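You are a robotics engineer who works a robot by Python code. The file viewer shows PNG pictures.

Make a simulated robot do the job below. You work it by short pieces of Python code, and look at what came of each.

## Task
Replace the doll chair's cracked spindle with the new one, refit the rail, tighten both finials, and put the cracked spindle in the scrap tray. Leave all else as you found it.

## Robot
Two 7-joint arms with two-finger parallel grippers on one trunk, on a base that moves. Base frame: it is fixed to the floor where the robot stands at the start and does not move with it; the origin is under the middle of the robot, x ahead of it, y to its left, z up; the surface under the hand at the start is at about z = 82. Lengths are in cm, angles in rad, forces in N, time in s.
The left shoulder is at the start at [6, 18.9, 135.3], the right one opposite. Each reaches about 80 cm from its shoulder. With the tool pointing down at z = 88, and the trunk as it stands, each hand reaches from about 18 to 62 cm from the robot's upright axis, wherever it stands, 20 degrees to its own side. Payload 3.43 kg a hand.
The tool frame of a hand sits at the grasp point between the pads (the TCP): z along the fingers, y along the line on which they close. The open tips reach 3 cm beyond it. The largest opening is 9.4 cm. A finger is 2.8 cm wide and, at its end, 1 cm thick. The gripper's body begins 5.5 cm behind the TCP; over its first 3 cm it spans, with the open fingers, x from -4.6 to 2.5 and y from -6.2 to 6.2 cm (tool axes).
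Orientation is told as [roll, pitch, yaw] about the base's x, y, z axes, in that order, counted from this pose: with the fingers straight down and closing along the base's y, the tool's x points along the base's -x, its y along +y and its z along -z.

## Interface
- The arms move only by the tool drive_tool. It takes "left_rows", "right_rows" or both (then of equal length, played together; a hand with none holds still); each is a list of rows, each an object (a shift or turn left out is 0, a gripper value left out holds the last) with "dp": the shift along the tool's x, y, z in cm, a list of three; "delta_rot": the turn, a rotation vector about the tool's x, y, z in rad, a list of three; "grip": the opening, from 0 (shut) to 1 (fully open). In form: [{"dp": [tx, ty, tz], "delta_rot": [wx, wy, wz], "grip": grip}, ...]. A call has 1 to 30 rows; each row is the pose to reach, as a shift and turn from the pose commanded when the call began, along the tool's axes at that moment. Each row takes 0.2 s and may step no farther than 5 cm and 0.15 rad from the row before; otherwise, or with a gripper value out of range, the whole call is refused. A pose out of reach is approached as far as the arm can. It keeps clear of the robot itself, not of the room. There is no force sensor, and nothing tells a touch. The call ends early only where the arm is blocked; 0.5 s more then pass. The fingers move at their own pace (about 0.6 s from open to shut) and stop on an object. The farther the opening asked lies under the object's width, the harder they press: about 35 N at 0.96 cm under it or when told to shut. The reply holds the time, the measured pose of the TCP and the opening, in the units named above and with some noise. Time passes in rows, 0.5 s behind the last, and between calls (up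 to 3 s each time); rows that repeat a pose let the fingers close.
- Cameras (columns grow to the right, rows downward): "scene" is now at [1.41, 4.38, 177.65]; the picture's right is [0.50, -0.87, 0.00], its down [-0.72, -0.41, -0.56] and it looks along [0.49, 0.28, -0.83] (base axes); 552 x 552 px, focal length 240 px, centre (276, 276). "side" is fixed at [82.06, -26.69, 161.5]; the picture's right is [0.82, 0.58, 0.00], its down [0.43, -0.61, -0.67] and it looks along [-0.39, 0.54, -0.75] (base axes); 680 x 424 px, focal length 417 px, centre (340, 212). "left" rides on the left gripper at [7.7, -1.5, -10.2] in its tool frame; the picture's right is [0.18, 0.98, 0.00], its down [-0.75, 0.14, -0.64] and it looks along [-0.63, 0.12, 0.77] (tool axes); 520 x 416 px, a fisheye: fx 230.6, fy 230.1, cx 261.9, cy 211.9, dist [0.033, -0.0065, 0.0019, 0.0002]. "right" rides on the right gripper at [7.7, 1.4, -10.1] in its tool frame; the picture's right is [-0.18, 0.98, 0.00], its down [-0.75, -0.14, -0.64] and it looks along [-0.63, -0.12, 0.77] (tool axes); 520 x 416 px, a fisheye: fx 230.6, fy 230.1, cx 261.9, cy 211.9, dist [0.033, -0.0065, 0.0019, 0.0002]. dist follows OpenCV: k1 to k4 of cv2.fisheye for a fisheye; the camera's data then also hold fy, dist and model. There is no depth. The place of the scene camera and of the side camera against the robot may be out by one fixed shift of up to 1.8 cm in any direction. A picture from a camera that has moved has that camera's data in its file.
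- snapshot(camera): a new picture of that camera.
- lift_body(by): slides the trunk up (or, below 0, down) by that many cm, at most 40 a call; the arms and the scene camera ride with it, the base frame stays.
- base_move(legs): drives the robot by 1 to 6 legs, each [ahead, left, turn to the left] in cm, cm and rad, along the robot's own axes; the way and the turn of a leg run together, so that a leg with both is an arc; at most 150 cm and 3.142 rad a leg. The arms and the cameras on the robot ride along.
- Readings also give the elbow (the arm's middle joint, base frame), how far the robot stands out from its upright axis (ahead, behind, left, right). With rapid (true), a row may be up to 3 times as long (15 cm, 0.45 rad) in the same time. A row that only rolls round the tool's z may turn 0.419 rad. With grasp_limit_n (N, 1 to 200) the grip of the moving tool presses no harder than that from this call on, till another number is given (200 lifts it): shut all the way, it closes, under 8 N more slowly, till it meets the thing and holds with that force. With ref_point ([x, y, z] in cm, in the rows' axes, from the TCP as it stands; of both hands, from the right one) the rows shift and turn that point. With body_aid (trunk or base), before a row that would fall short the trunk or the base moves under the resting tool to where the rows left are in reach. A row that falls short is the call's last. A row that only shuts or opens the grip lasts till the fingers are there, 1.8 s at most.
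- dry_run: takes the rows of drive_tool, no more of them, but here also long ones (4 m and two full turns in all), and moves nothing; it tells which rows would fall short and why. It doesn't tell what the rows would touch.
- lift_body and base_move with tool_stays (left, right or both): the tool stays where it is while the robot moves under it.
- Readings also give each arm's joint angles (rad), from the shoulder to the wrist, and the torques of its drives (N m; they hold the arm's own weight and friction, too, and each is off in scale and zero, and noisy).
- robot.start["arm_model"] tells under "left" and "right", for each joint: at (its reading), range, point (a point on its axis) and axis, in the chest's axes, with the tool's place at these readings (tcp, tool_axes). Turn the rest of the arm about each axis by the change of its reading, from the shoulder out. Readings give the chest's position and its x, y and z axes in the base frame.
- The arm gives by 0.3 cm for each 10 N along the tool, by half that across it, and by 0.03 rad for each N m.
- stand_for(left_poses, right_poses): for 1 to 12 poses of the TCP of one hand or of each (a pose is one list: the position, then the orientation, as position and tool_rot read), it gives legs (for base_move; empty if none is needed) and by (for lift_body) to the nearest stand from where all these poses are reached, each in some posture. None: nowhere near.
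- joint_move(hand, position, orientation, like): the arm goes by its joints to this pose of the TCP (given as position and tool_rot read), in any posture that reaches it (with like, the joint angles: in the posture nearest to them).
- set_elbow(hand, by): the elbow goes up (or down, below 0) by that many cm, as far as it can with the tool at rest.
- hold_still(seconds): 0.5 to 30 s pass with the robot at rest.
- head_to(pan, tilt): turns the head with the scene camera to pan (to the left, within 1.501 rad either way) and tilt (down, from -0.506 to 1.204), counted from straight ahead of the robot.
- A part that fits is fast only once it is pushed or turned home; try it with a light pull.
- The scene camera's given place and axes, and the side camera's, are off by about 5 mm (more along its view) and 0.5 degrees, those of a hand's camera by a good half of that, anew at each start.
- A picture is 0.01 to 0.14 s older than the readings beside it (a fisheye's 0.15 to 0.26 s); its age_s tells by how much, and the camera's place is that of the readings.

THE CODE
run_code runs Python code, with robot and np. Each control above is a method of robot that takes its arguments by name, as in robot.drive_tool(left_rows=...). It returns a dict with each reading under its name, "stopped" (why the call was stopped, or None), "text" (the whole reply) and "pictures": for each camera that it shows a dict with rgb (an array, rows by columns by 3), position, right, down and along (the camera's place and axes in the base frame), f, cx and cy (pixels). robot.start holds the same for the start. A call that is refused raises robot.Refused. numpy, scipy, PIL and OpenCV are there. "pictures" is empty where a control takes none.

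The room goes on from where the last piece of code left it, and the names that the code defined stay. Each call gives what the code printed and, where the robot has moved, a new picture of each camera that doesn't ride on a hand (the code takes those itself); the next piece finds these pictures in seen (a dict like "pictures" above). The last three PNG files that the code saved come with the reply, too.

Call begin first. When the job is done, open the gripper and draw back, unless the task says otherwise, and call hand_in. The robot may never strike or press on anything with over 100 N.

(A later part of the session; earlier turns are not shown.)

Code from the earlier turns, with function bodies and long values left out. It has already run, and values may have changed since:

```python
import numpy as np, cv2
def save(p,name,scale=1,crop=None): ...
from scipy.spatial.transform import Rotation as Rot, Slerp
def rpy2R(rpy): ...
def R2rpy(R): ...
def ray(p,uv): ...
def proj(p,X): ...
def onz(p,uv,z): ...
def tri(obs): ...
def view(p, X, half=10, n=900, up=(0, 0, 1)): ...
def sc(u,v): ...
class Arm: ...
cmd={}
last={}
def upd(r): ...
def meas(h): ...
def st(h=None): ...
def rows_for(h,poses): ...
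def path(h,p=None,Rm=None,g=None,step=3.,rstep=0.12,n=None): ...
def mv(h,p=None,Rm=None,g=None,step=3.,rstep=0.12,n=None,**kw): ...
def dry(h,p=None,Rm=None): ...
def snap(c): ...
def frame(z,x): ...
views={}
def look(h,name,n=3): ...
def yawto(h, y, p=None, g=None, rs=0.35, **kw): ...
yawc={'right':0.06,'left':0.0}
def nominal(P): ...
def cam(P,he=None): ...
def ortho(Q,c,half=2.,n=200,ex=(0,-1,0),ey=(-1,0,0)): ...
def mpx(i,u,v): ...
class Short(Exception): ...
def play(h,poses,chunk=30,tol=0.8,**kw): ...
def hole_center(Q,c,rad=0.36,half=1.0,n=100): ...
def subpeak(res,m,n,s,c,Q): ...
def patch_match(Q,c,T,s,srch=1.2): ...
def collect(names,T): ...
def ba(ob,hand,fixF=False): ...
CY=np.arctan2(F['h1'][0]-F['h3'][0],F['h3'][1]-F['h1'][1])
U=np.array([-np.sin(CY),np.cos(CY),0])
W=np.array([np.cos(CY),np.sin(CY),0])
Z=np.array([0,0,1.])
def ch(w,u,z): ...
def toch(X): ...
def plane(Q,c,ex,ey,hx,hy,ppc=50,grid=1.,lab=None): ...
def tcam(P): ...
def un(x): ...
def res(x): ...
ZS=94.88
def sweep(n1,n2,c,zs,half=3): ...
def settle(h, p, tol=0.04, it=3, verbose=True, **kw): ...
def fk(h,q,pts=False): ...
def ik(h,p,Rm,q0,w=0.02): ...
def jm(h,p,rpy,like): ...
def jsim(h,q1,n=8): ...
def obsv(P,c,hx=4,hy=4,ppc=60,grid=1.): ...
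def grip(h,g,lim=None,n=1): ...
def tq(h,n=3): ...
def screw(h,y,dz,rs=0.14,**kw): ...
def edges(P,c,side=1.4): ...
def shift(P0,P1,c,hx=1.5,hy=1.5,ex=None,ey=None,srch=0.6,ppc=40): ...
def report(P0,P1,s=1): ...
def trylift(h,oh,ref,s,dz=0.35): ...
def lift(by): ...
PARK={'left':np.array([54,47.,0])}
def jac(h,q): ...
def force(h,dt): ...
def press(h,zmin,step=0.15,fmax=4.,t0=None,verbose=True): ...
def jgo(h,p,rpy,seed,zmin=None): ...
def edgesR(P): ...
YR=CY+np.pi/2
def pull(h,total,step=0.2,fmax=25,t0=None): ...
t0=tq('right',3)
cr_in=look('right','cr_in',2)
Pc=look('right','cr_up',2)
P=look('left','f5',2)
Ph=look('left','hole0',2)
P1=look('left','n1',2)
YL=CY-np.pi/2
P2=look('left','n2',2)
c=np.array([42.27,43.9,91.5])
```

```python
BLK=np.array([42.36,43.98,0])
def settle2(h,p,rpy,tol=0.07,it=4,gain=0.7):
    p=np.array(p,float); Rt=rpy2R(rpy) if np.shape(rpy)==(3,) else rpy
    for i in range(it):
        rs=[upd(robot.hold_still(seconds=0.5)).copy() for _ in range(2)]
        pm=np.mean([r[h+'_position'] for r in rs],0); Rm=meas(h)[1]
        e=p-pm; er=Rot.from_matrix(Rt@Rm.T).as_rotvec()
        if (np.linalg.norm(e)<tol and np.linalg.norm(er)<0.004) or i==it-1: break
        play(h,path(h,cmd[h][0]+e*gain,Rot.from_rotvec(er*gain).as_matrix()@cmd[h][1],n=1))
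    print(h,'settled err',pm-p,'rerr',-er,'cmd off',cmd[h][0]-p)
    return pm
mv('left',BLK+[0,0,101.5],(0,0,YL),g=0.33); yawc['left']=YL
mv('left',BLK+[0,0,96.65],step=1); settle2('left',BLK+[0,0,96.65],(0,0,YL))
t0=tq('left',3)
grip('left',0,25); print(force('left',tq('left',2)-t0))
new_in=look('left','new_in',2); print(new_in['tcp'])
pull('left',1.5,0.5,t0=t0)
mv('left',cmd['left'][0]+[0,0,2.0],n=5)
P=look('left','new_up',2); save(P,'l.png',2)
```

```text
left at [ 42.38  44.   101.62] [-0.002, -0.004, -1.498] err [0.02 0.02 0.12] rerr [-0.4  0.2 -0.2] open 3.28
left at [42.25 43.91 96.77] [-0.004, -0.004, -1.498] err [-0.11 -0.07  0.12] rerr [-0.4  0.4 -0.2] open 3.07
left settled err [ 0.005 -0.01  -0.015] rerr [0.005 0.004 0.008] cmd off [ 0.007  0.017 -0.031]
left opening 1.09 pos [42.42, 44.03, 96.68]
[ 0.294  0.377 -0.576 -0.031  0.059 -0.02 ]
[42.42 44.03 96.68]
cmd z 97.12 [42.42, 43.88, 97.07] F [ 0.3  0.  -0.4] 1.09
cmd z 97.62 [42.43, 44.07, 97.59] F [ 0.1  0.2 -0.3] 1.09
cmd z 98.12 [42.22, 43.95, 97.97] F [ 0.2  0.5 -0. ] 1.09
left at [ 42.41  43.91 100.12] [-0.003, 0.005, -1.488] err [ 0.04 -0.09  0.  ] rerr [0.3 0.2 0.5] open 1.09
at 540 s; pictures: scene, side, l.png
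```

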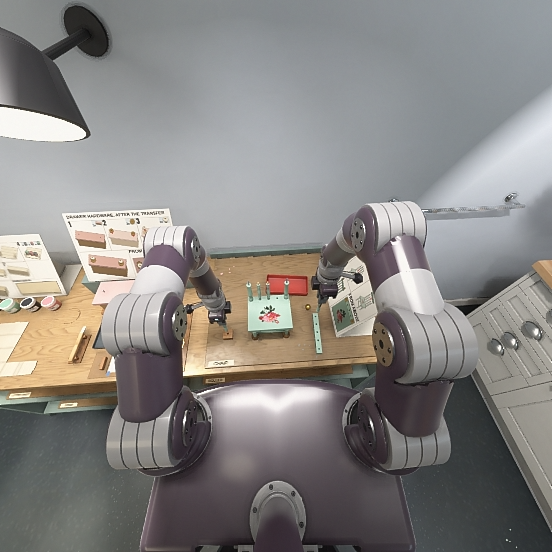

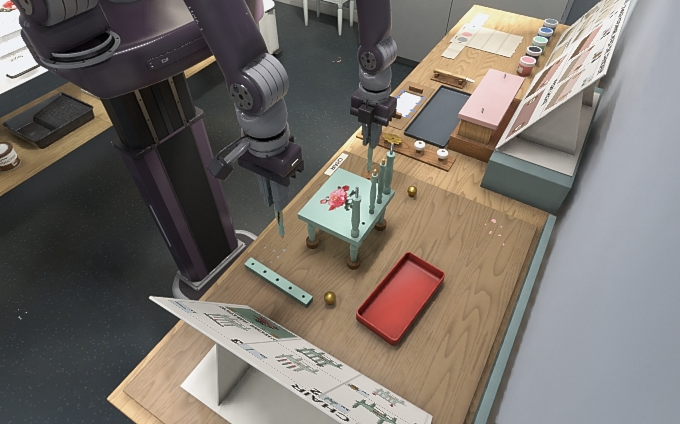

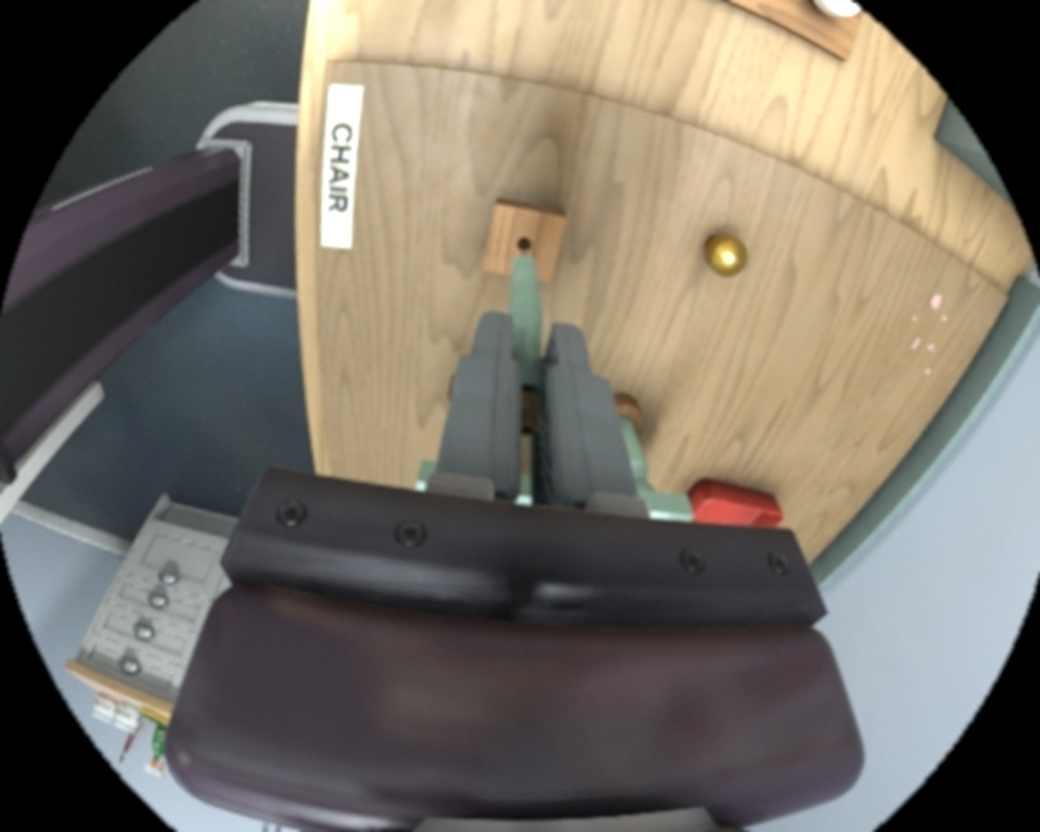

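```python
im=plane(cam(views['new_up']),BLK+[0,0,85.35],(0,-1,0),(-1,0,0),2.5,2.5,80)
mv('left',BLK+[0,0,110]); mv('left',(38,63,108),(0,0,-1.5+0.15)); yawc['left']=-1.35
mv('right',(41,14,110))
dry('right',BLK+[0,0,109])
mv('right',(41,40,109)); mv('right',BLK+[0,0,108]); mv('right',BLK+[0,0,100],step=2)
settle2('right',BLK+[0,0,99.2],(0,0,YR)); st()
Pr=look('right','blk0',2); Pl=look('left','blk0l',2)
save(np.hstack([im,obsv(Pr,BLK+[0,0,87],2.5,2.5,80),obsv(Pl,BLK+[0,0,87],2.5,2.5,80)]),'v.png')
save(Pl,'l.png',1.5)
```

```text
left at [ 42.3   43.88 109.96] [-0.003, 0.005, -1.488] err [-0.06 -0.1  -0.04] rerr [0.3 0.2 0.5] open 1.09
left at [ 38.09  63.01 107.95] [0.0, 0.001, -1.351] err [ 0.09  0.01 -0.05] rerr [ 0.1  0.  -0.1] open 1.09
right at [ 41.06  13.99 110.02] [0.002, 0.0, 1.644] err [ 0.06 -0.01  0.02] rerr [-0.   0.2 -0.1] open 1.12
every row is in reach
right at [ 40.94  40.04 109.07] [0.004, 0.0, 1.644] err [-0.06  0.04  0.07] rerr [-0.   0.4 -0.1] open 1.12
right at [ 42.33  43.8  107.92] [0.003, -0.003, 1.643] err [-0.03 -0.18 -0.08] rerr [ 0.3  0.3 -0.2] open 1.12
right at [42.32 44.1  99.9 ] [0.003, -0.003, 1.643] err [-0.04  0.12 -0.1 ] rerr [ 0.3  0.3 -0.2] open 1.12
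right settled err [ 0.09  0.01 -0.1 ] rerr [-0.003 -0.002 -0.001] cmd off [ 0.059 -0.126 -0.033]
left [38.05, 62.99, 107.9] [0.0, -0.001, -1.351] open 1.09 q [0.569, 0.677, 0.527, 1.611, -0.005, 0.323, -1.918] tq [-0.58, -14.07, -8.31, -2.93, 0.03, -0.06, -0.07] elb [27.94, 56.15, 153.0]
right [42.45, 43.99, 99.1] [-0.002, 0.003, 1.644] open 1.12 q [-0.824, 1.428, 0.216, 0.688, -0.005, 0.808, -0.813] tq [0.57, -23.16, -7.93, -4.78, -0.03, 0.01, -0.03] elb [26.98, 27.44, 135.89]
at 557 s; pictures: scene, side, v.png, l.png
```

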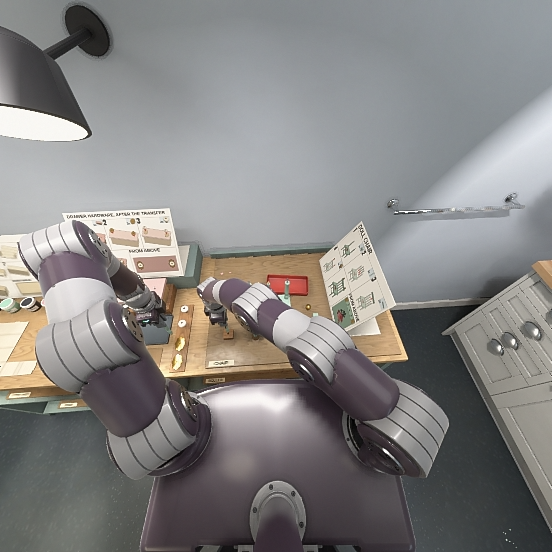

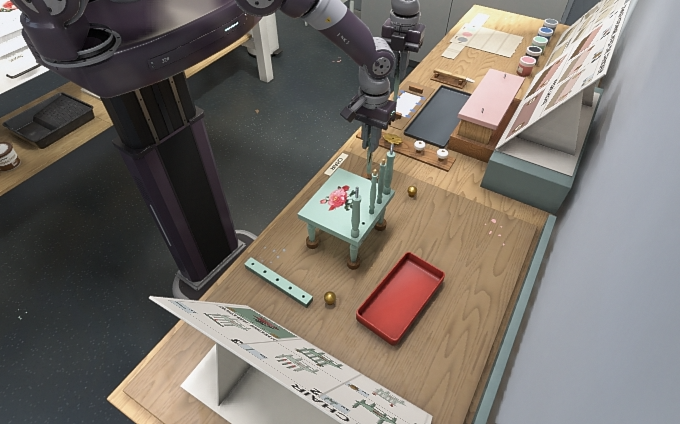

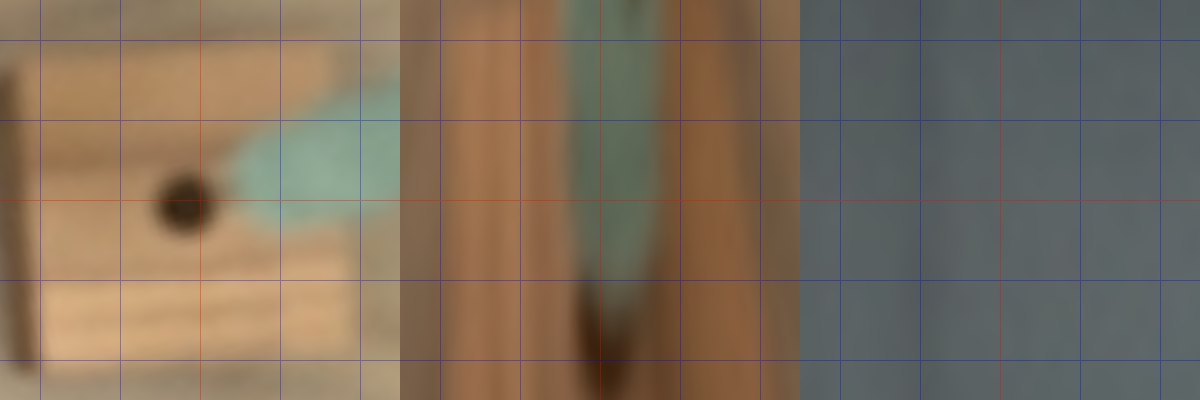

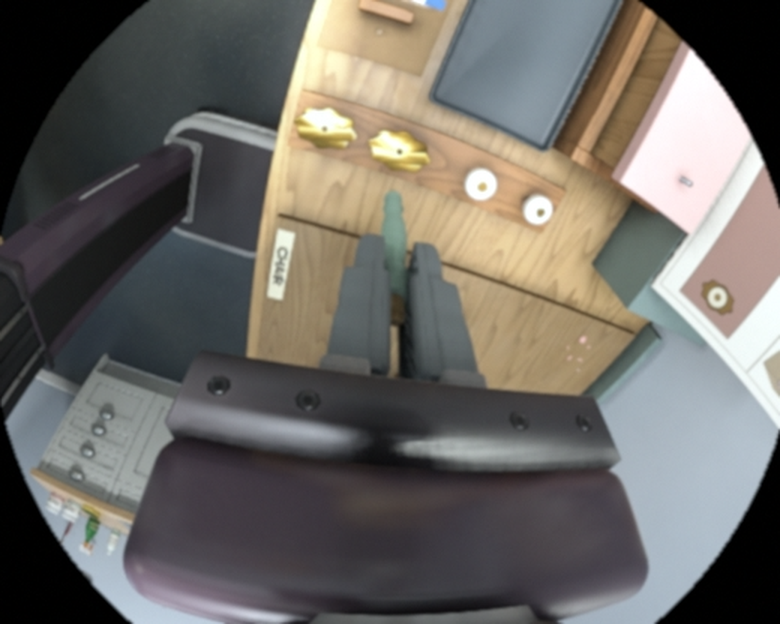

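```python
mv('right',cmd['right'][0]-[0,0,0.6],n=2)
settle2('right',(42.35,44.03,98.55),(0,0,YR))
t0=tq('right',3)
print(press('right',96.5,step=0.2,fmax=2.5,t0=t0))
Pr=look('right','blk1',1); save(Pr,'r.png',4,(200,80,330,230))
```

```text
right at [42.34 43.92 98.53] [-0.003, 0.005, 1.641] err [-0.08  0.07 -0.04] rerr [-0.5 -0.5 -0.1] open 1.12
right settled err [-0.04  0.05 -0.14] rerr [ 0.004  0.001 -0.001] cmd off [ 0.042  0.03  -0.056]
cmd z 98.29 [42.38, 43.98, 98.31] F [ 0.2  0.1 -0.2] 1.12
cmd z 98.09 [42.35, 44.02, 98.0] F [-0.1  0.3 -0.1] 1.12
cmd z 97.89 [42.31, 43.92, 97.95] F [-0.7  0.2  0.3] 1.12
cmd z 97.69 [42.43, 44.07, 97.65] F [-0.1  0.2 -0.1] 1.12
cmd z 97.49 [42.49, 44.13, 97.5] F [-1.2 -0.5  0.4] 1.12
cmd z 97.29 [42.39, 44.13, 97.29] F [-0.8 -0.3  0.1] 1.12
cmd z 97.09 [42.38, 44.13, 96.97] F [-0.9 -0.   0.6] 1.12
cmd z 96.89 [42.44, 43.99, 96.79] F [-0.9 -0.2  0.1] 1.12
cmd z 96.69 [42.37, 44.11, 96.6] F [-1.2  0.3  0.2] 1.12
cmd z 96.49 [42.32, 44.1, 96.41] F [-0.8 -0.4  1.1] 1.12
False
at 581 s; pictures: scene, side, r.png
```

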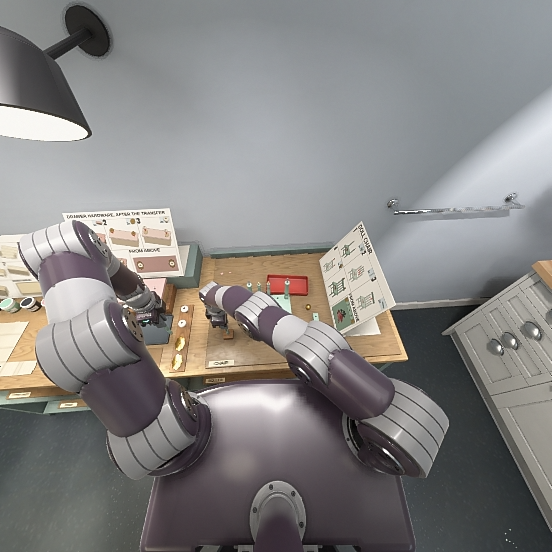

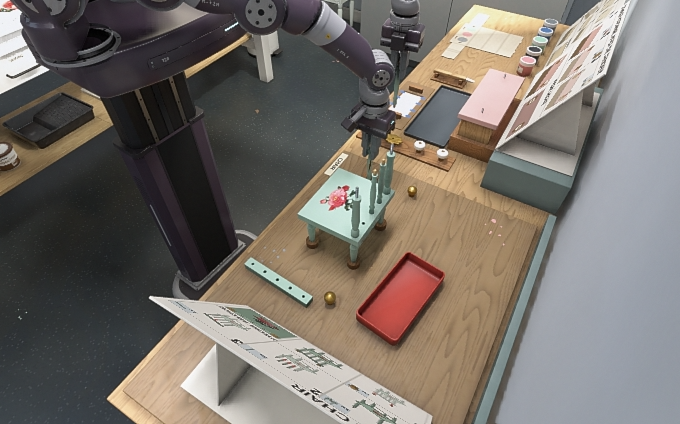

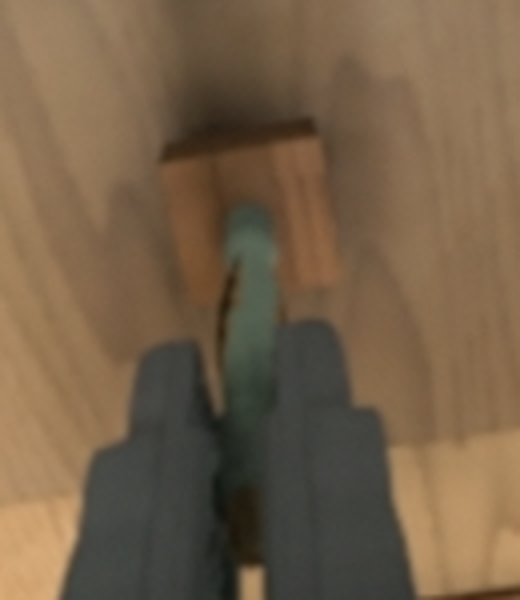

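```python
print(press('right',96.1,step=0.12,fmax=2.5,t0=t0))
mv('right',cmd['right'][0]+[0,0,0.1],n=1); PARK['crack']=meas('right')[0].copy()
play('right',[(cmd['right'][0],cmd['right'][1],g) for g in (0.13,0.17,0.22,0.3,0.36)])
robot.hold_still(seconds=0.5)
mv('right',cmd['right'][0]+[0,0,7],step=1.5)
Pr=look('right','blk2',1); save(Pr,'r.png',4,(200,80,330,230))
mv('right',(40,38,110)); mv('right',(40,14,116)); mv('right',(44,8,119),g=1); yawto('right',0.1)
jgo('right',(44,8,119),(0,-0.9,0.1),[-0.1,0.4,0.6,2.1,0,-0.9,0],114)
```

```text
cmd z 96.37 [42.33, 44.06, 96.41] F [-1.2  0.3  2.8] 1.12
True
right at [42.28 44.11 96.41] [-0.001, -0.004, 1.642] err [-0.11  0.05 -0.06] rerr [ 0.3  0.1 -0.3] open 1.12
right at [ 42.46  44.02 103.31] [-0.004, 0.001, 1.645] err [ 0.07 -0.04 -0.16] rerr [-0.2 -0.3  0. ] open 3.36
right at [ 40.11  37.98 110.  ] [-0.004, 0.001, 1.645] err [ 0.11 -0.02  0.  ] rerr [-0.2 -0.3  0. ] open 3.36
right at [ 39.85  13.86 116.12] [-0.004, 0.001, 1.645] err [-0.15 -0.14  0.12] rerr [-0.2 -0.3  0. ] open 3.36
right at [ 43.93   7.92 119.11] [0.0, 0.002, 1.646] err [-0.07 -0.08  0.11] rerr [-0.3  0.1  0.1] open 9.34
right [-0.086  0.337  0.655  2.222 -0.01  -0.973 -0.001] 0.0 box [ 43.9     7.808 115.864] [ 45.408   8.016 119.081]
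jm err [ 0.02 -0.12  0.14]
right [44.02, 7.88, 119.14] [-0.001, -0.898, 0.099] open 9.34 q [-0.079, 0.052, 1.025, 1.991, -0.016, -0.827, 0.0] tq [0.58, -9.6, -5.45, -2.29, -0.06, -0.64, -0.02] elb [22.44, 6.01, 158.86]
at 596 s; pictures: scene, side, r.png
```

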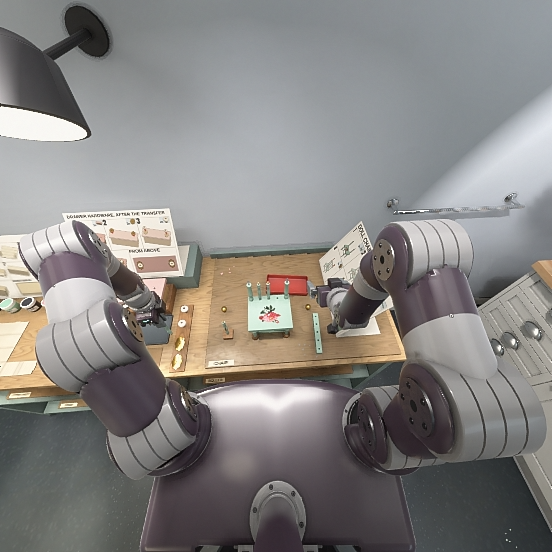

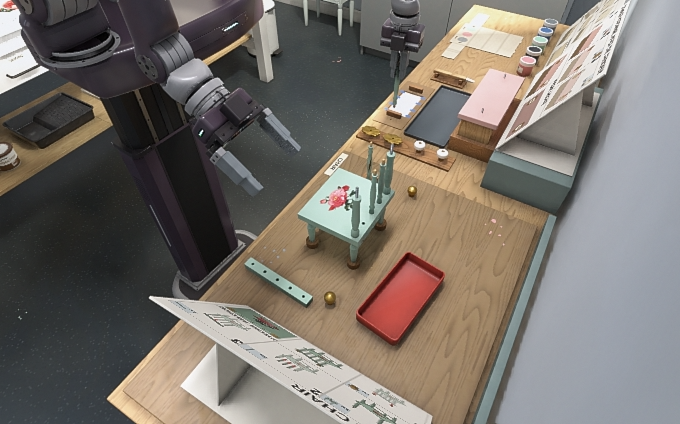

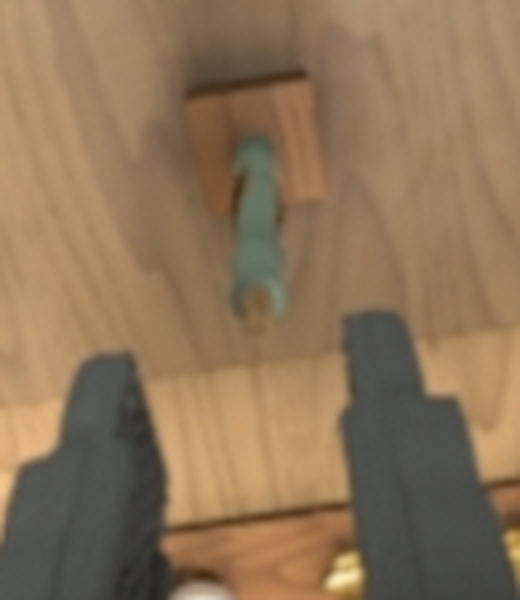

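```python
mv('left',(40,60,114),(0,0,YL)); yawc['left']=YL
mv('left',(46,40,113)); mv('left',ch(-5,-3.6,111))
mv('left',ch(-2,-3.6,109.3),step=1.5); mv('left',ch(0,-3.6,109.0),step=1); settle2('left',ch(0,-3.6,108.7),(0,0,YL))
mv('right',(43,11,106),(0,-0.9,0.7)); mv('right',(44,13.5,102),(0,-0.9,0.75))
Pa=look('right','ia',2)
mv('right',(40.5,16,104),(0,-0.9,0.4)); mv('right',(41.5,23,103),(0,-0.9,0.07)); st()
Pb=look('right','ib',2)
Pl=look('left','il',2); print(toch(Pl['tcp']))
c=ch(0,-3.6,96)
save(np.hstack([obsv(P,c,2.5,3,100) for P in (Pa,Pb,Pl)]),'v.png')
```

```text
left at [ 39.93  59.82 113.99] [0.001, -0.001, -1.495] err [-0.07 -0.18 -0.01] rerr [-0.1 -0.1  0.1] open 1.09
left at [ 45.98  40.08 113.14] [0.001, -0.001, -1.493] err [-0.02  0.08  0.14] rerr [-0.1 -0.1  0.3] open 1.09
left at [ 48.7   22.8  111.01] [0.001, 0.001, -1.493] err [-0.18 -0.09  0.01] rerr [ 0.1 -0.1  0.3] open 1.09
left at [ 51.91  23.18 109.36] [-0.001, 0.001, -1.493] err [0.03 0.07 0.06] rerr [0.1 0.1 0.3] open 1.09
left at [ 53.92  23.15 109.07] [0.001, 0.001, -1.493] err [ 0.05 -0.11  0.07] rerr [ 0.1 -0.1  0.3] open 1.09
left settled err [ 0.09  -0.133 -0.07 ] rerr [ 0.002  0.    -0.005] cmd off [ 0.018  0.027 -0.011]
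right at [ 43.19  10.86 105.99] [0.005, -0.9, 0.691] err [ 0.19 -0.14 -0.01] rerr [ 0.2  0.2 -0.5] open 9.34
right at [ 44.09  13.5  101.94] [0.0, -0.897, 0.75] err [ 0.09  0.   -0.06] rerr [-0.2  0.2 -0. ] open 9.34
right at [ 40.58  16.06 103.93] [0.004, -0.897, 0.395] err [ 0.08  0.06 -0.07] rerr [ 0.1  0.4 -0.2] open 9.34
right at [ 41.5   23.07 102.86] [-0.003, -0.894, 0.067] err [ 0.    0.07 -0.14] rerr [-0.2  0.6 -0.5] open 9.34
left [53.87, 23.33, 108.7] [-0.002, -0.005, -1.493] open 1.09 q [-0.379, 1.066, 0.257, 1.056, 0.007, 0.761, -1.122] tq [-0.41, -17.85, -10.09, -4.55, 0.01, -0.07, -0.08] elb [33.79, 31.06, 146.62]
right [41.5, 23.07, 102.86] [-0.003, -0.894, 0.067] open 9.34 q [-0.733, 0.714, 1.103, 1.412, 0.63, -0.967, 0.065] tq [0.13, -15.15, -4.99, -0.83, -0.02, -0.69, -0.06] elb [24.51, 21.24, 143.14]
[  0.013  -3.564 108.7  ]
at 618 s; pictures: scene, side, v.png
```

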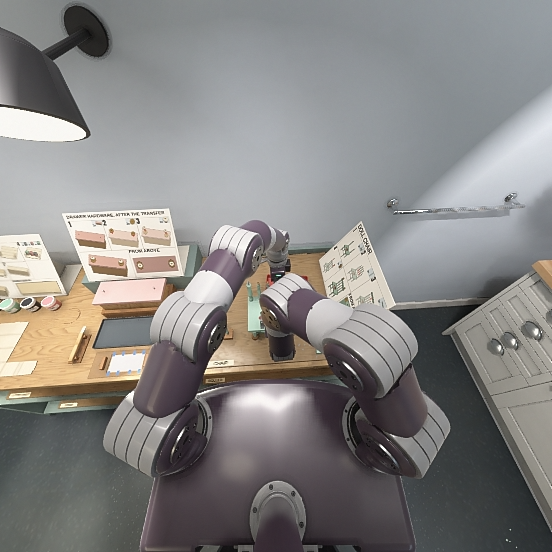

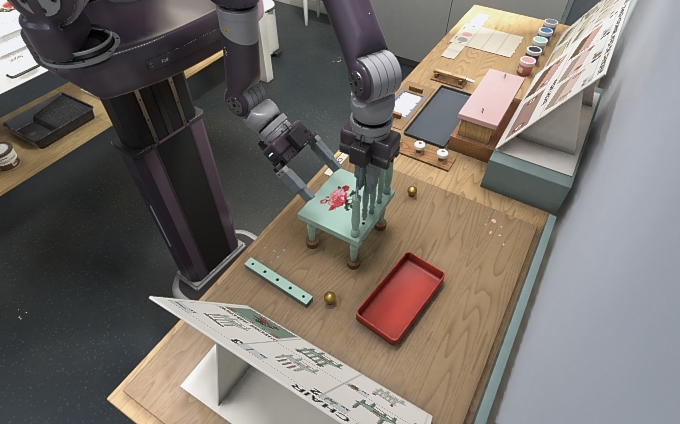

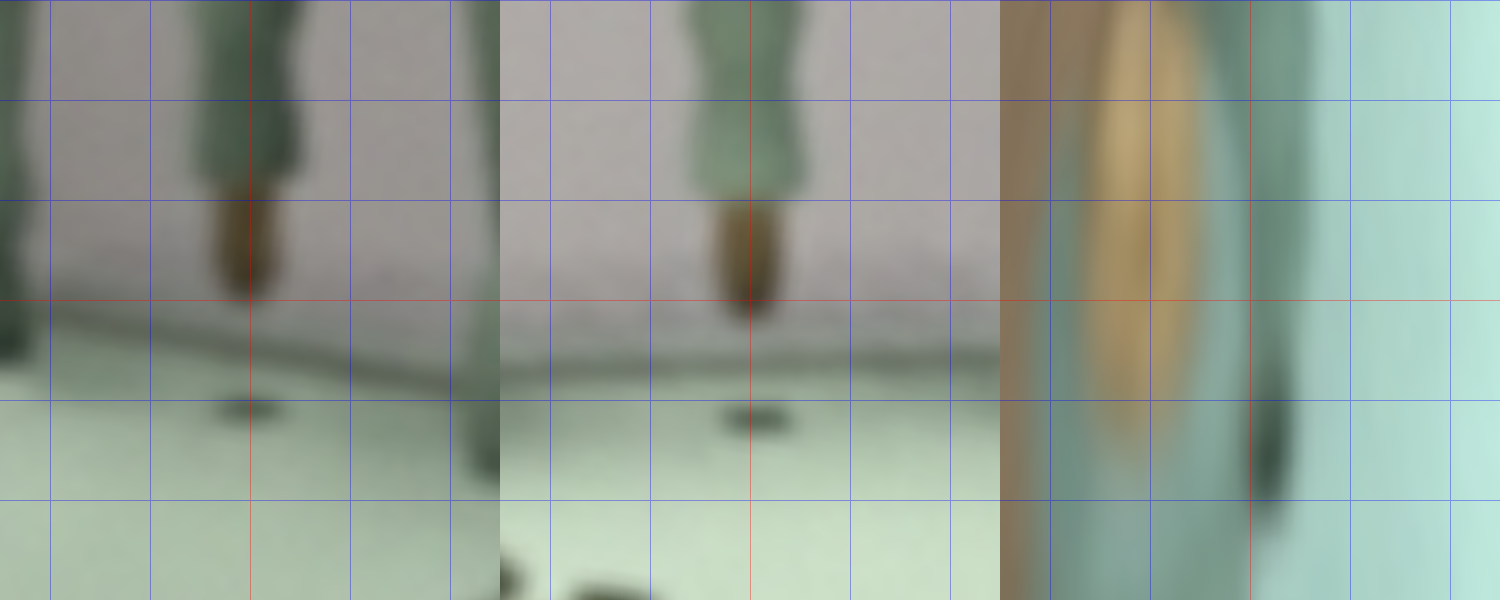

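```python
mv('left',cmd['left'][0]-[0,0,0.65]-0.06*U,n=2)
t0=tq('left',3)
ims=[obsv(look('right','ic',1),c,2,3,80)]
print(press('left',107.5,step=0.2,fmax=2.5,t0=t0))
ims.append(obsv(look('right','ic',1),c,2,3,80))
save(np.hstack(ims),'v.png')
```

```text
left at [ 53.85  23.25 108.29] [-0.002, -0.005, -1.493] err [-0.04  0.02  0.25] rerr [-0.2  0.   0.4] open 1.09
cmd z 107.84 [53.89, 23.33, 107.92] F [-0.4  0.4 -0.1] 1.09
cmd z 107.64 [53.86, 23.16, 107.74] F [-0.2  0.1  0. ] 1.09
cmd z 107.44 [53.94, 23.16, 107.51] F [-0.1  0.1 -0.1] 1.09
cmd z 107.24 [53.94, 23.23, 107.23] F [ 0.   0.4 -0.4] 1.09
False
at 627 s; pictures: scene, side, v.png
```

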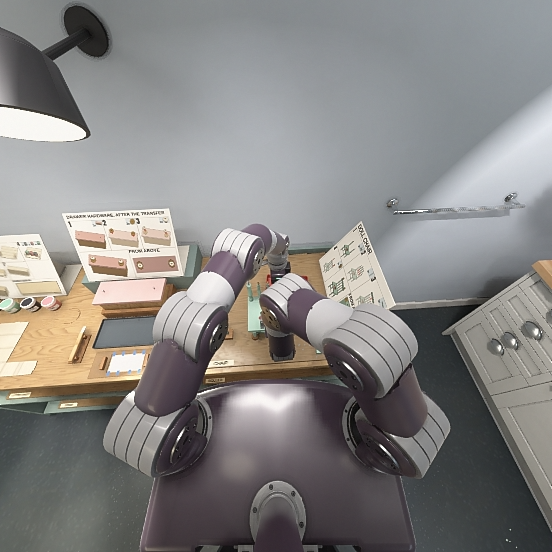

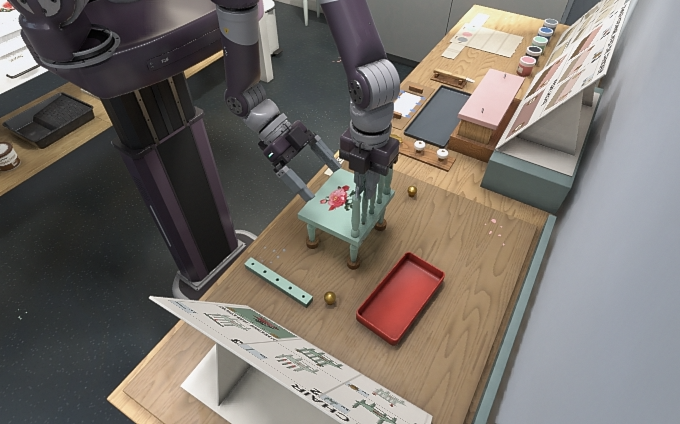

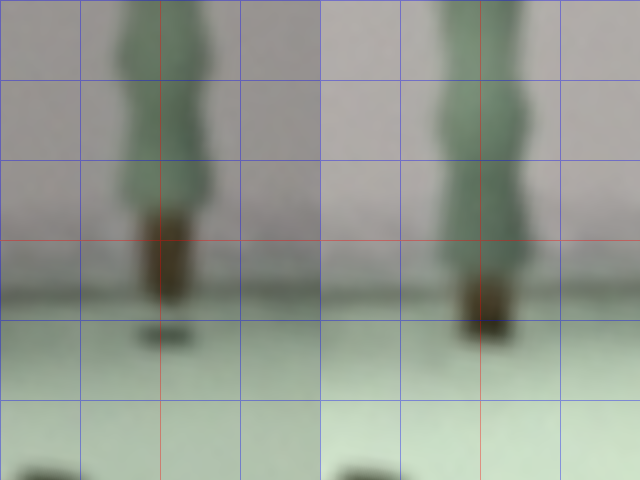

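```python
print(press('left',106.1,step=0.15,fmax=8,t0=t0))
mv('left',cmd['left'][0]+[0,0,0.25],n=2); print(force('left',tq('left',2)-t0))
play('left',[(cmd['left'][0],cmd['left'][1],g) for g in (0.13,0.17,0.22,0.3,0.36)])
robot.hold_still(seconds=0.5)
mv('left',cmd['left'][0]+[0,0,7],step=1.5)
mv('left',(48,42,117))
mv('right',(41.5,26,106),(0,-0.9,0.1))
P=look('right','chk',2); save(plane(cam(P),ch(0,0,102),-U,-Z,10,9,50),'r.png')
```

```text
cmd z 107.09 [53.75, 23.17, 107.0] F [-0.1  0.8 -0. ] 1.09
cmd z 106.94 [53.83, 23.19, 106.93] F [-0.2  0.3 -0. ] 1.09
cmd z 106.79 [53.82, 23.19, 106.77] F [-0.4 -0.1  0. ] 1.09
cmd z 106.64 [53.96, 23.13, 106.74] F [-0.6  0.3 -0.1] 1.09
cmd z 106.49 [53.82, 23.2, 106.45] F [-0.5  0.2 -0.2] 1.09
cmd z 106.34 [53.82, 23.2, 106.41] F [-0.6  0.2  2.7] 1.09
cmd z 106.19 [53.82, 23.2, 106.41] F [-1.6  0.2  4.9] 1.09
cmd z 106.04 [53.83, 23.19, 106.4] F [-1.5  0.6  7.2] 1.09
cmd z 105.89 [53.82, 23.17, 106.4] F [-1.7  0.8 11.7] 1.09
True
left at [ 53.84  23.16 106.4 ] [-0.004, -0.004, -1.494] err [-0.05 -0.07  0.26] rerr [-0.1  0.3  0.3] open 1.09
[-1.641  0.765  7.002 -0.021 -0.051 -0.002]
left at [ 53.84  23.27 113.3 ] [-0.005, -0.002, -1.494] err [-0.05  0.04  0.16] rerr [0.1 0.4 0.3] open 3.37
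left at [ 48.11  42.12 116.99] [-0.005, -0.004, -1.494] err [ 0.11  0.12 -0.01] rerr [-0.1  0.4  0.3] open 3.37
right at [ 41.6   26.06 105.86] [-0.007, -0.9, 0.101] err [ 0.1   0.06 -0.14] rerr [-0.4 -0.  -0.4] open 9.34
at 650 s; pictures: scene, side, r.png
```

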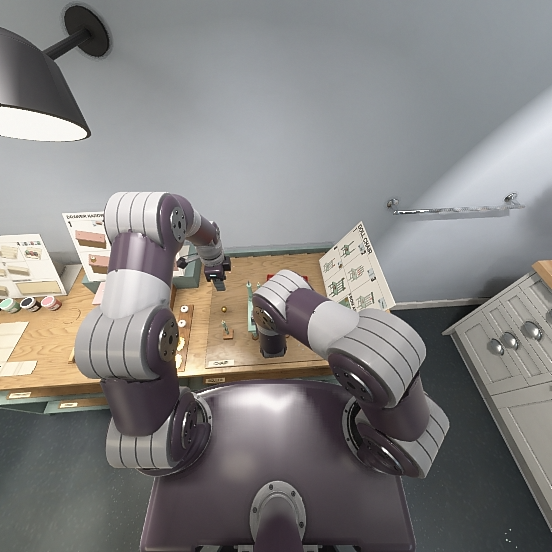

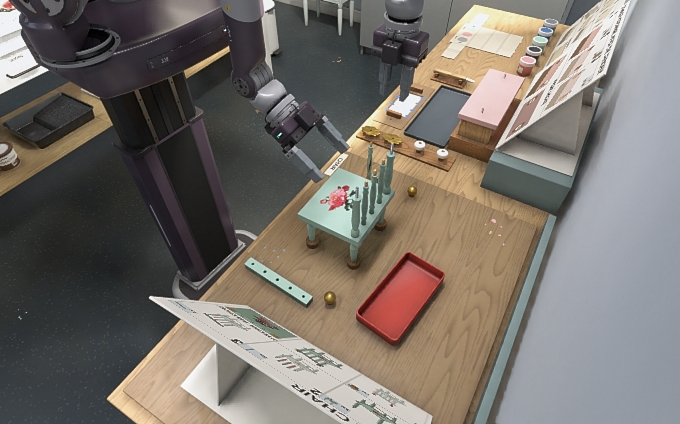

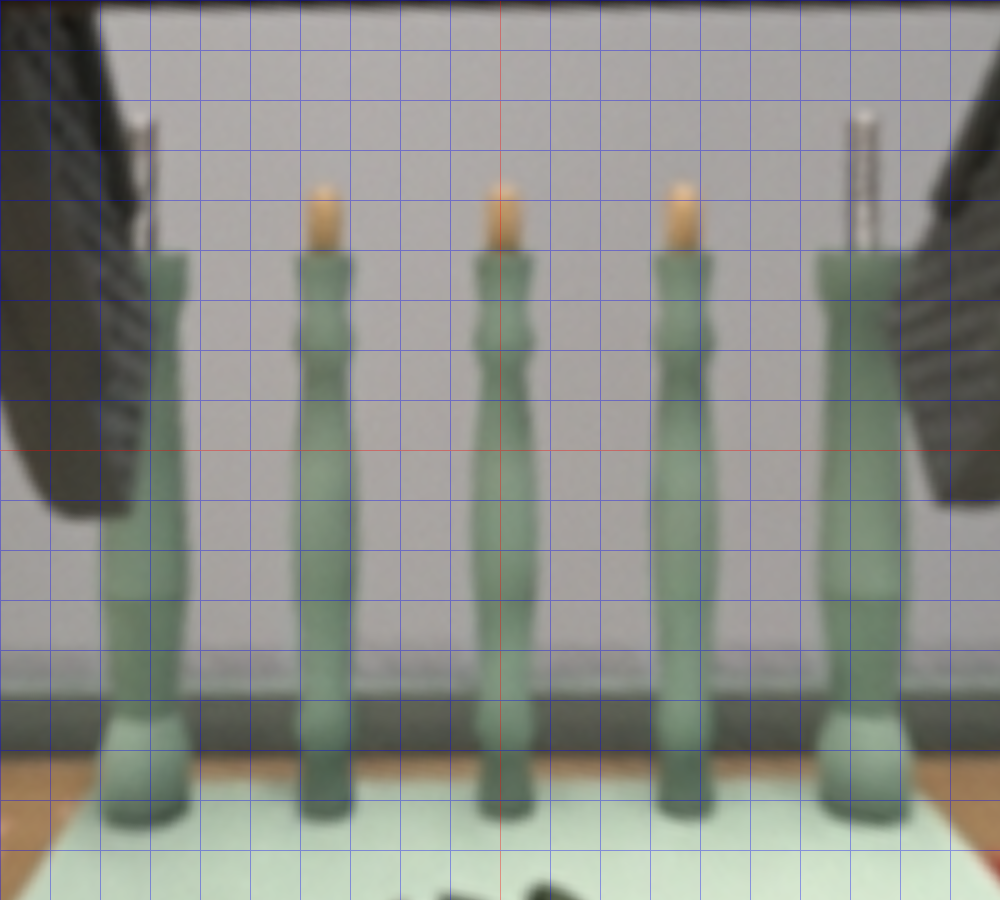

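```python
mv('right',(41,18,114),(0,-0.9,0.1)); mv('right',(44,8,119),(0,-0.9,0.1))
jgo('right',(44,8,119),(0,0,0.0),[-0.1,0.6,0.2,1.7,0,0.6,0],114)
mv('left',(46,44,119),g=1); yawto('left',0.04)
jgo('left',(46,44,119),(0,-0.9,0.04),[0.04,0.5,0.6,2.0,0,-1,0],114)
pr=PARK['rail']; print(pr)
mv('right',pr+[0,0,16],(0,0,0.004),g=0.42); mv('right',pr+[0,0,4]); mv('right',pr+[0,0,0.3],step=1); settle2('right',pr+[0,0,0.03],(0,0,0.004))
t0=tq('right',2)
grip('right',0,30); print(force('right',tq('right',2)-t0))
mv('right',cmd['right'][0]+[0,0,4],step=1)
P=look('right','rail_re',2)
ims=[plane(tcam(views[n]),(3.6,0,1.4),(1,0,0),(0,1,0),6,1.6,100) for n in ('rail_in2','rail_re')]
save(np.vstack(ims),'v.png')
```

```text
right at [ 41.02  18.13 113.97] [-0.004, -0.898, 0.103] err [ 0.02  0.13 -0.03] rerr [-0.3  0.2 -0. ] open 9.34
right at [ 44.17   7.92 119.12] [0.0, -0.899, 0.102] err [ 0.17 -0.08  0.12] rerr [-0.   0.1  0.2] open 9.34
right [-0.095  0.513  0.253  1.845 -0.002  0.529  0.1  ] 0.0 box [ 44.      7.622 117.177] [ 45.579   8.    119.266]
jm err [ 0.09 -0.02  0.06]
right [44.09, 7.98, 119.06] [-0.003, -0.002, -0.001] open 9.34 q [-0.091, 0.351, 0.55, 1.66, -0.007, 0.579, 0.099] tq [0.55, -14.61, -6.3, -3.39, -0.02, 0.07, -0.07] elb [25.84, 6.51, 160.36]
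left at [ 45.94  43.9  118.78] [-0.007, -0.002, -1.494] err [-0.06 -0.1  -0.22] rerr [0.  0.6 0.3] open 9.42
left [ 0.046  0.38   0.606  2.178 -0.01  -0.924  0.001] 0.0 box [ 46.     43.919 116.003] [ 47.485  44.15  119.105]
jm err [-0.06  0.13  0.08]
left [45.94, 44.13, 119.08] [-0.006, -0.895, 0.052] open 9.42 q [0.045, 0.171, 0.894, 1.995, -0.009, -0.815, 0.007] tq [-0.6, -9.15, -7.51, -2.76, 0.0, -1.08, -0.05] elb [24.31, 43.17, 158.59]
[42.98  6.25 86.28]
right at [ 42.95   6.22 102.25] [-0.002, 0.004, 0.003] err [-0.03 -0.03 -0.03] rerr [-0.2  0.4 -0.1] open 5.34
right at [43.12  6.28 90.23] [-0.003, 0.009, 0.001] err [ 0.14  0.03 -0.05] rerr [-0.3  0.9 -0.3] open 3.94
right at [43.01  6.17 86.48] [-0.003, 0.008, 0.003] err [ 0.03 -0.08 -0.1 ] rerr [-0.3  0.8 -0.1] open 3.94
right settled err [-0.03 -0.01 -0.01] rerr [ 0.004 -0.003  0.001] cmd off [-0.004 -0.014  0.011]
right opening 2.13 pos [42.91, 6.27, 86.32]
[ 0.106 -0.86  -0.443  0.107 -0.027 -0.03 ]
right at [43.05  6.2  90.37] [0.005, 0.005, 0.004] err [ 0.07 -0.04  0.05] rerr [0.2 0.6 0. ] open 2.13
at 674 s; pictures: scene, side, v.png
```

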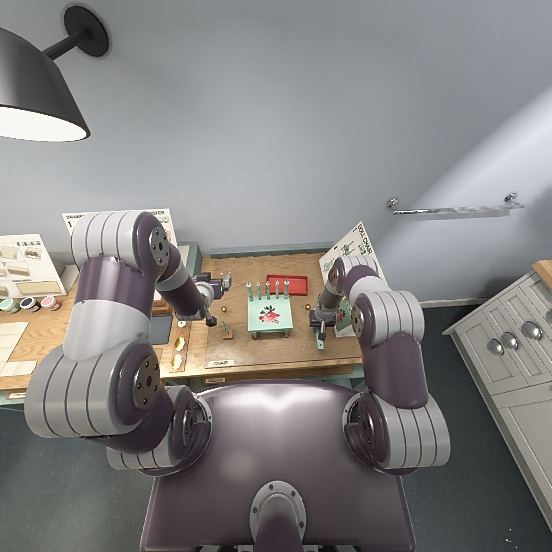

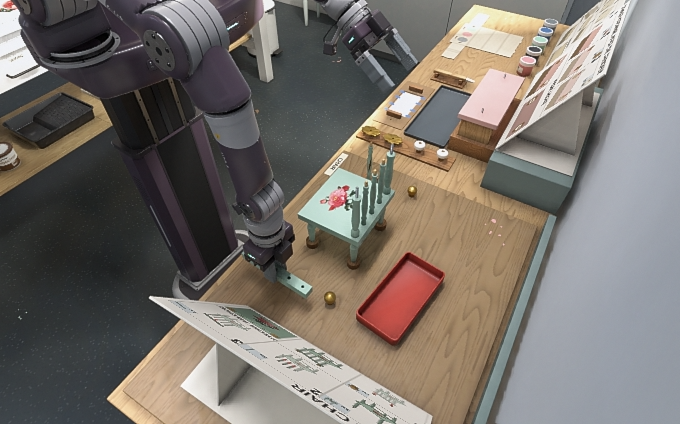

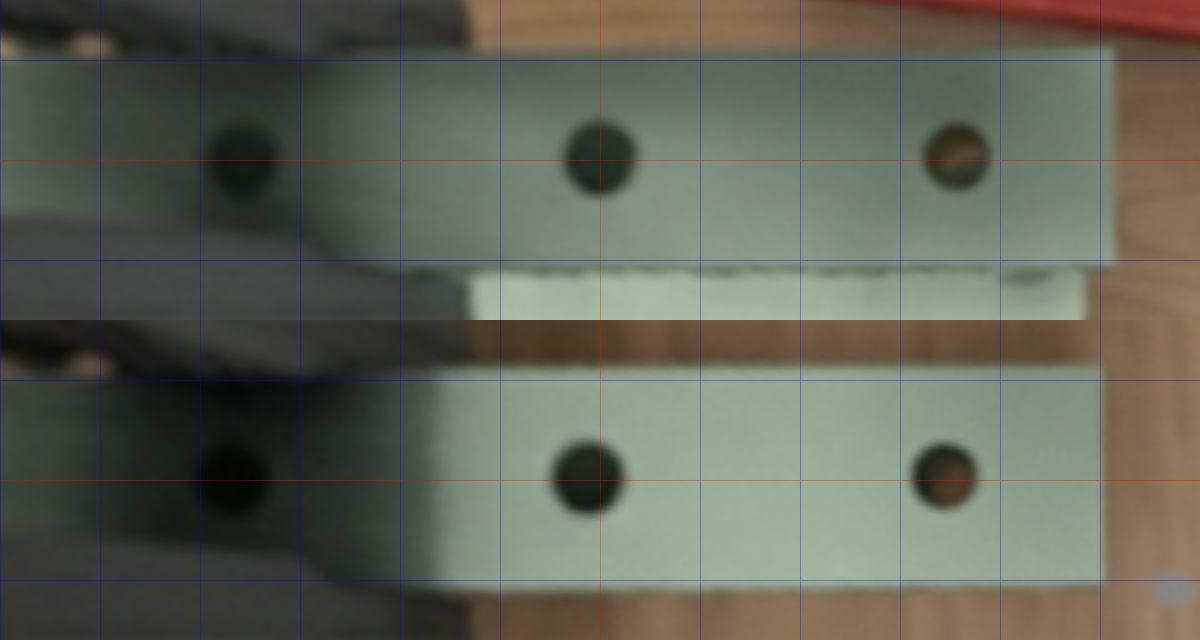

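```python
mv('right',(44,6.3,106)); mv('right',(48,6,114)); yawc['right']=0.004; yawto('right',YR,p=(50,6,114.5))
mv('right',ch(0.04,-0.12,114),(0,0,YR))
mv('left',(41,31,114),(0,-0.9,-0.1)); mv('left',(41,26.5,107.5),(0,-0.9,-0.05))
mv('right',ch(0.04,-0.12,112.4),step=0.6); settle2('right',ch(0.04,-0.12,112.35),(0.002,0.001,YR))
Pl=look('left','g0',2); Pr=look('right','g0r',2); print(toch(Pr['tcp']),R2rpy(Pr['R']))
save(plane(cam(Pl),ch(0,0,108),-U,-Z,10,3.5,70),'l.png')
save(Pr,'r.png',5,(190,30,320,190))
```

```text
right at [ 43.95   6.17 105.99] [0.005, 0.005, 0.004] err [-0.05 -0.13 -0.01] rerr [0.2 0.6 0. ] open 2.13
right at [ 47.86   6.01 114.04] [0.005, 0.005, 0.004] err [-0.14  0.01  0.04] rerr [0.2 0.6 0. ] open 2.13
right at [ 53.66  26.68 113.99] [-0.002, -0.004, 1.642] err [ 0.01 -0.06 -0.01] rerr [ 0.4 -0.2 -0.3] open 2.13
left at [ 40.86  30.95 113.94] [0.003, -0.901, -0.099] err [-0.14 -0.05 -0.06] rerr [ 0.2 -0.1  0.3] open 9.42
left at [ 41.07  26.36 107.27] [0.007, -0.899, -0.051] err [ 0.07 -0.14 -0.23] rerr [0.4 0.1 0.4] open 9.42
right at [ 53.69  26.67 112.51] [0.0, -0.004, 1.642] err [ 0.04 -0.07  0.11] rerr [ 0.4  0.  -0.3] open 2.13
right settled err [-0.195 -0.031  0.095] rerr [-0.002 -0.    -0.002] cmd off [-0.076  0.002 -0.006]
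[ -0.163  -0.141 112.445] [0.002 0.003 1.643]
at 694 s; pictures: scene, side, l.png, r.png
```

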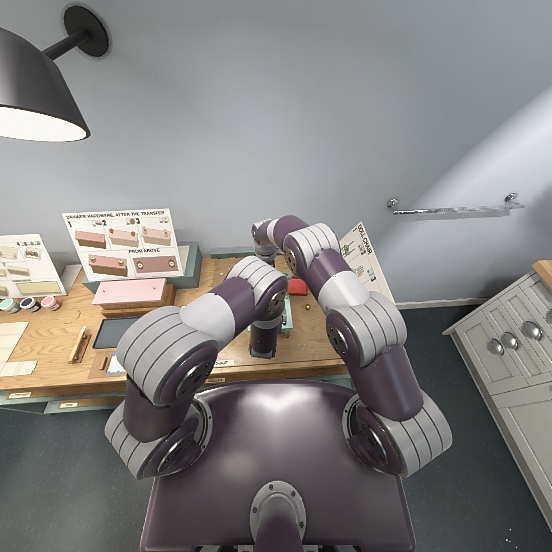

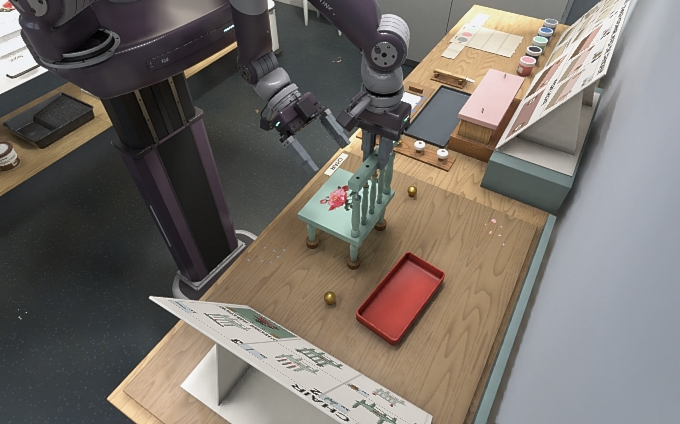

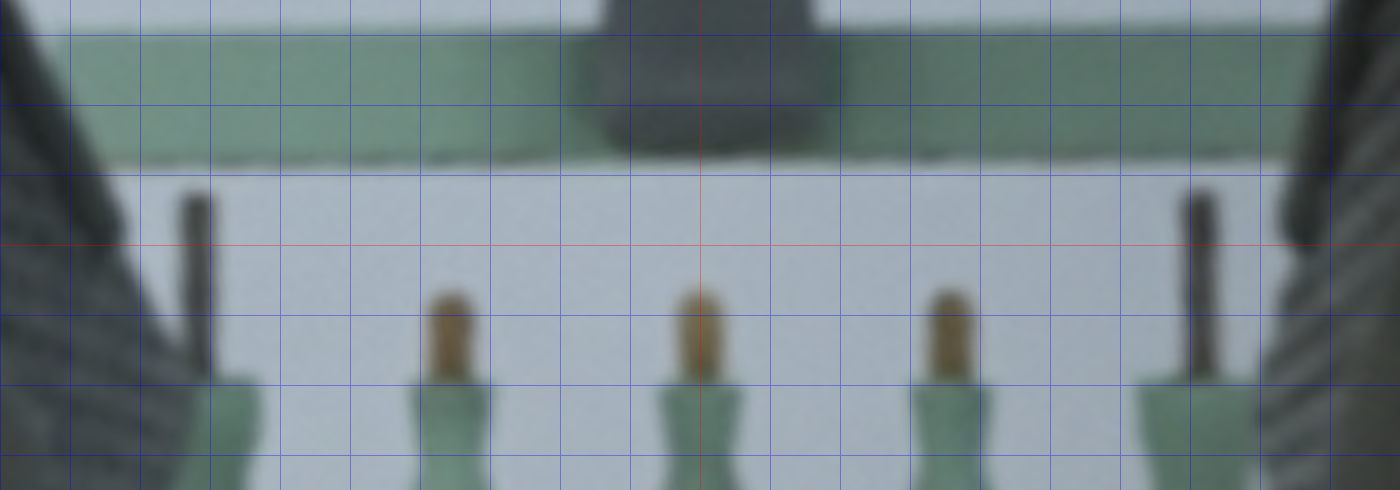

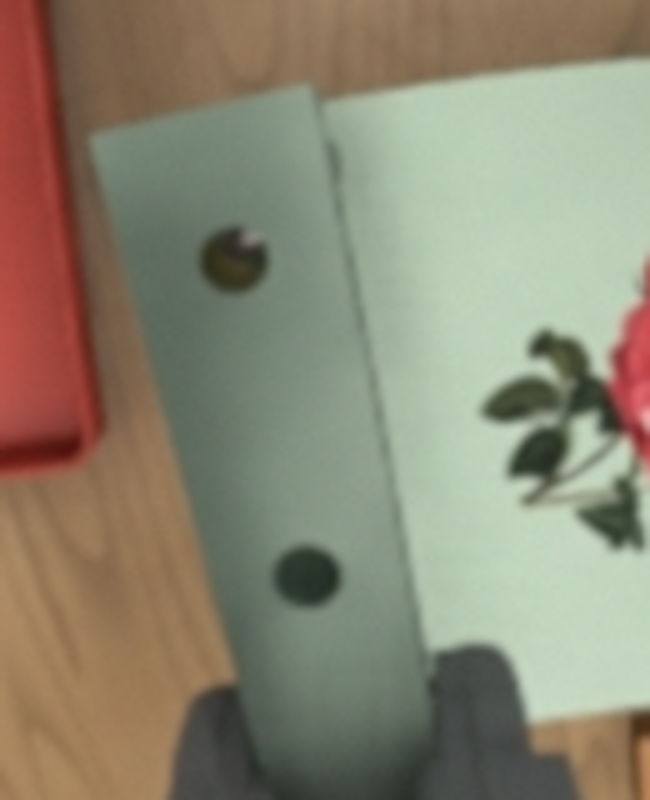

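```python
def press2(h,xy,zmin,step=0.15,fmax=3.,t0=None,gain=0.3):
    while last[h+'_position'][2]>zmin:
        e=np.array(xy)[:2]-meas(h)[0][:2]
        off=cmd[h][0][:2]+gain*e-np.array(xy)[:2]; off=np.clip(off,-0.2,0.2)
        play(h,path(h,np.r_[np.array(xy)[:2]+off,cmd[h][0][2]-step],n=1))
        f=force(h,tq(h,2)-t0)
        print('cmd z %.2f'%cmd[h][0][2],'exy',meas(h)[0][:2]-np.array(xy)[:2],'z',last[h+'_position'][2],'F',np.round(f[:3],1),'M',np.round(f[3:],2),last[h+'_opening'])
        if f[2]>fmax: return True
    return False
tgt=ch(0.03,-0.12,0)
mv('right',tgt+[0,0,112.15],n=1); settle2('right',tgt+[0,0,112.15],(0.002,0.001,YR),gain=0.3,it=5,tol=0.1)
t0=tq('right',4)
print(press2('right',tgt,111.4,step=0.2,fmax=2.5,t0=t0))
Pl=look('left','g1',1); save(plane(cam(Pl),ch(0,0,108),-U,-Z,10,3.5,70),'l.png')
```

```text
right at [ 53.51  26.72 112.29] [0.002, 0.004, 1.643] err [-0.13 -0.02  0.14] rerr [-0.3 -0.2 -0.2] open 2.13
right settled err [0.025 0.035 0.03 ] rerr [-0.002 -0.    -0.002] cmd off [ 0.041  0.005 -0.048]
cmd z 111.90 exy [ 0.04  -0.095] z 111.93 F [-1.  -0.5  0.2] M [-0.01 -0.22 -0.  ] 2.13
cmd z 111.70 exy [ 0.02  -0.055] z 111.84 F [-0.2 -0.6 -0.4] M [-0.07 -0.04  0.02] 2.13
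cmd z 111.50 exy [-0.1   -0.055] z 111.5 F [ 0.5 -0.2 -0.1] M [-0.05  0.03 -0.02] 2.13
cmd z 111.30 exy [ 0.14  -0.065] z 111.23 F [ 0.  -0.1 -0.1] M [-0.05  0.01  0.04] 2.13
False
at 705 s; pictures: scene, side, l.png
```

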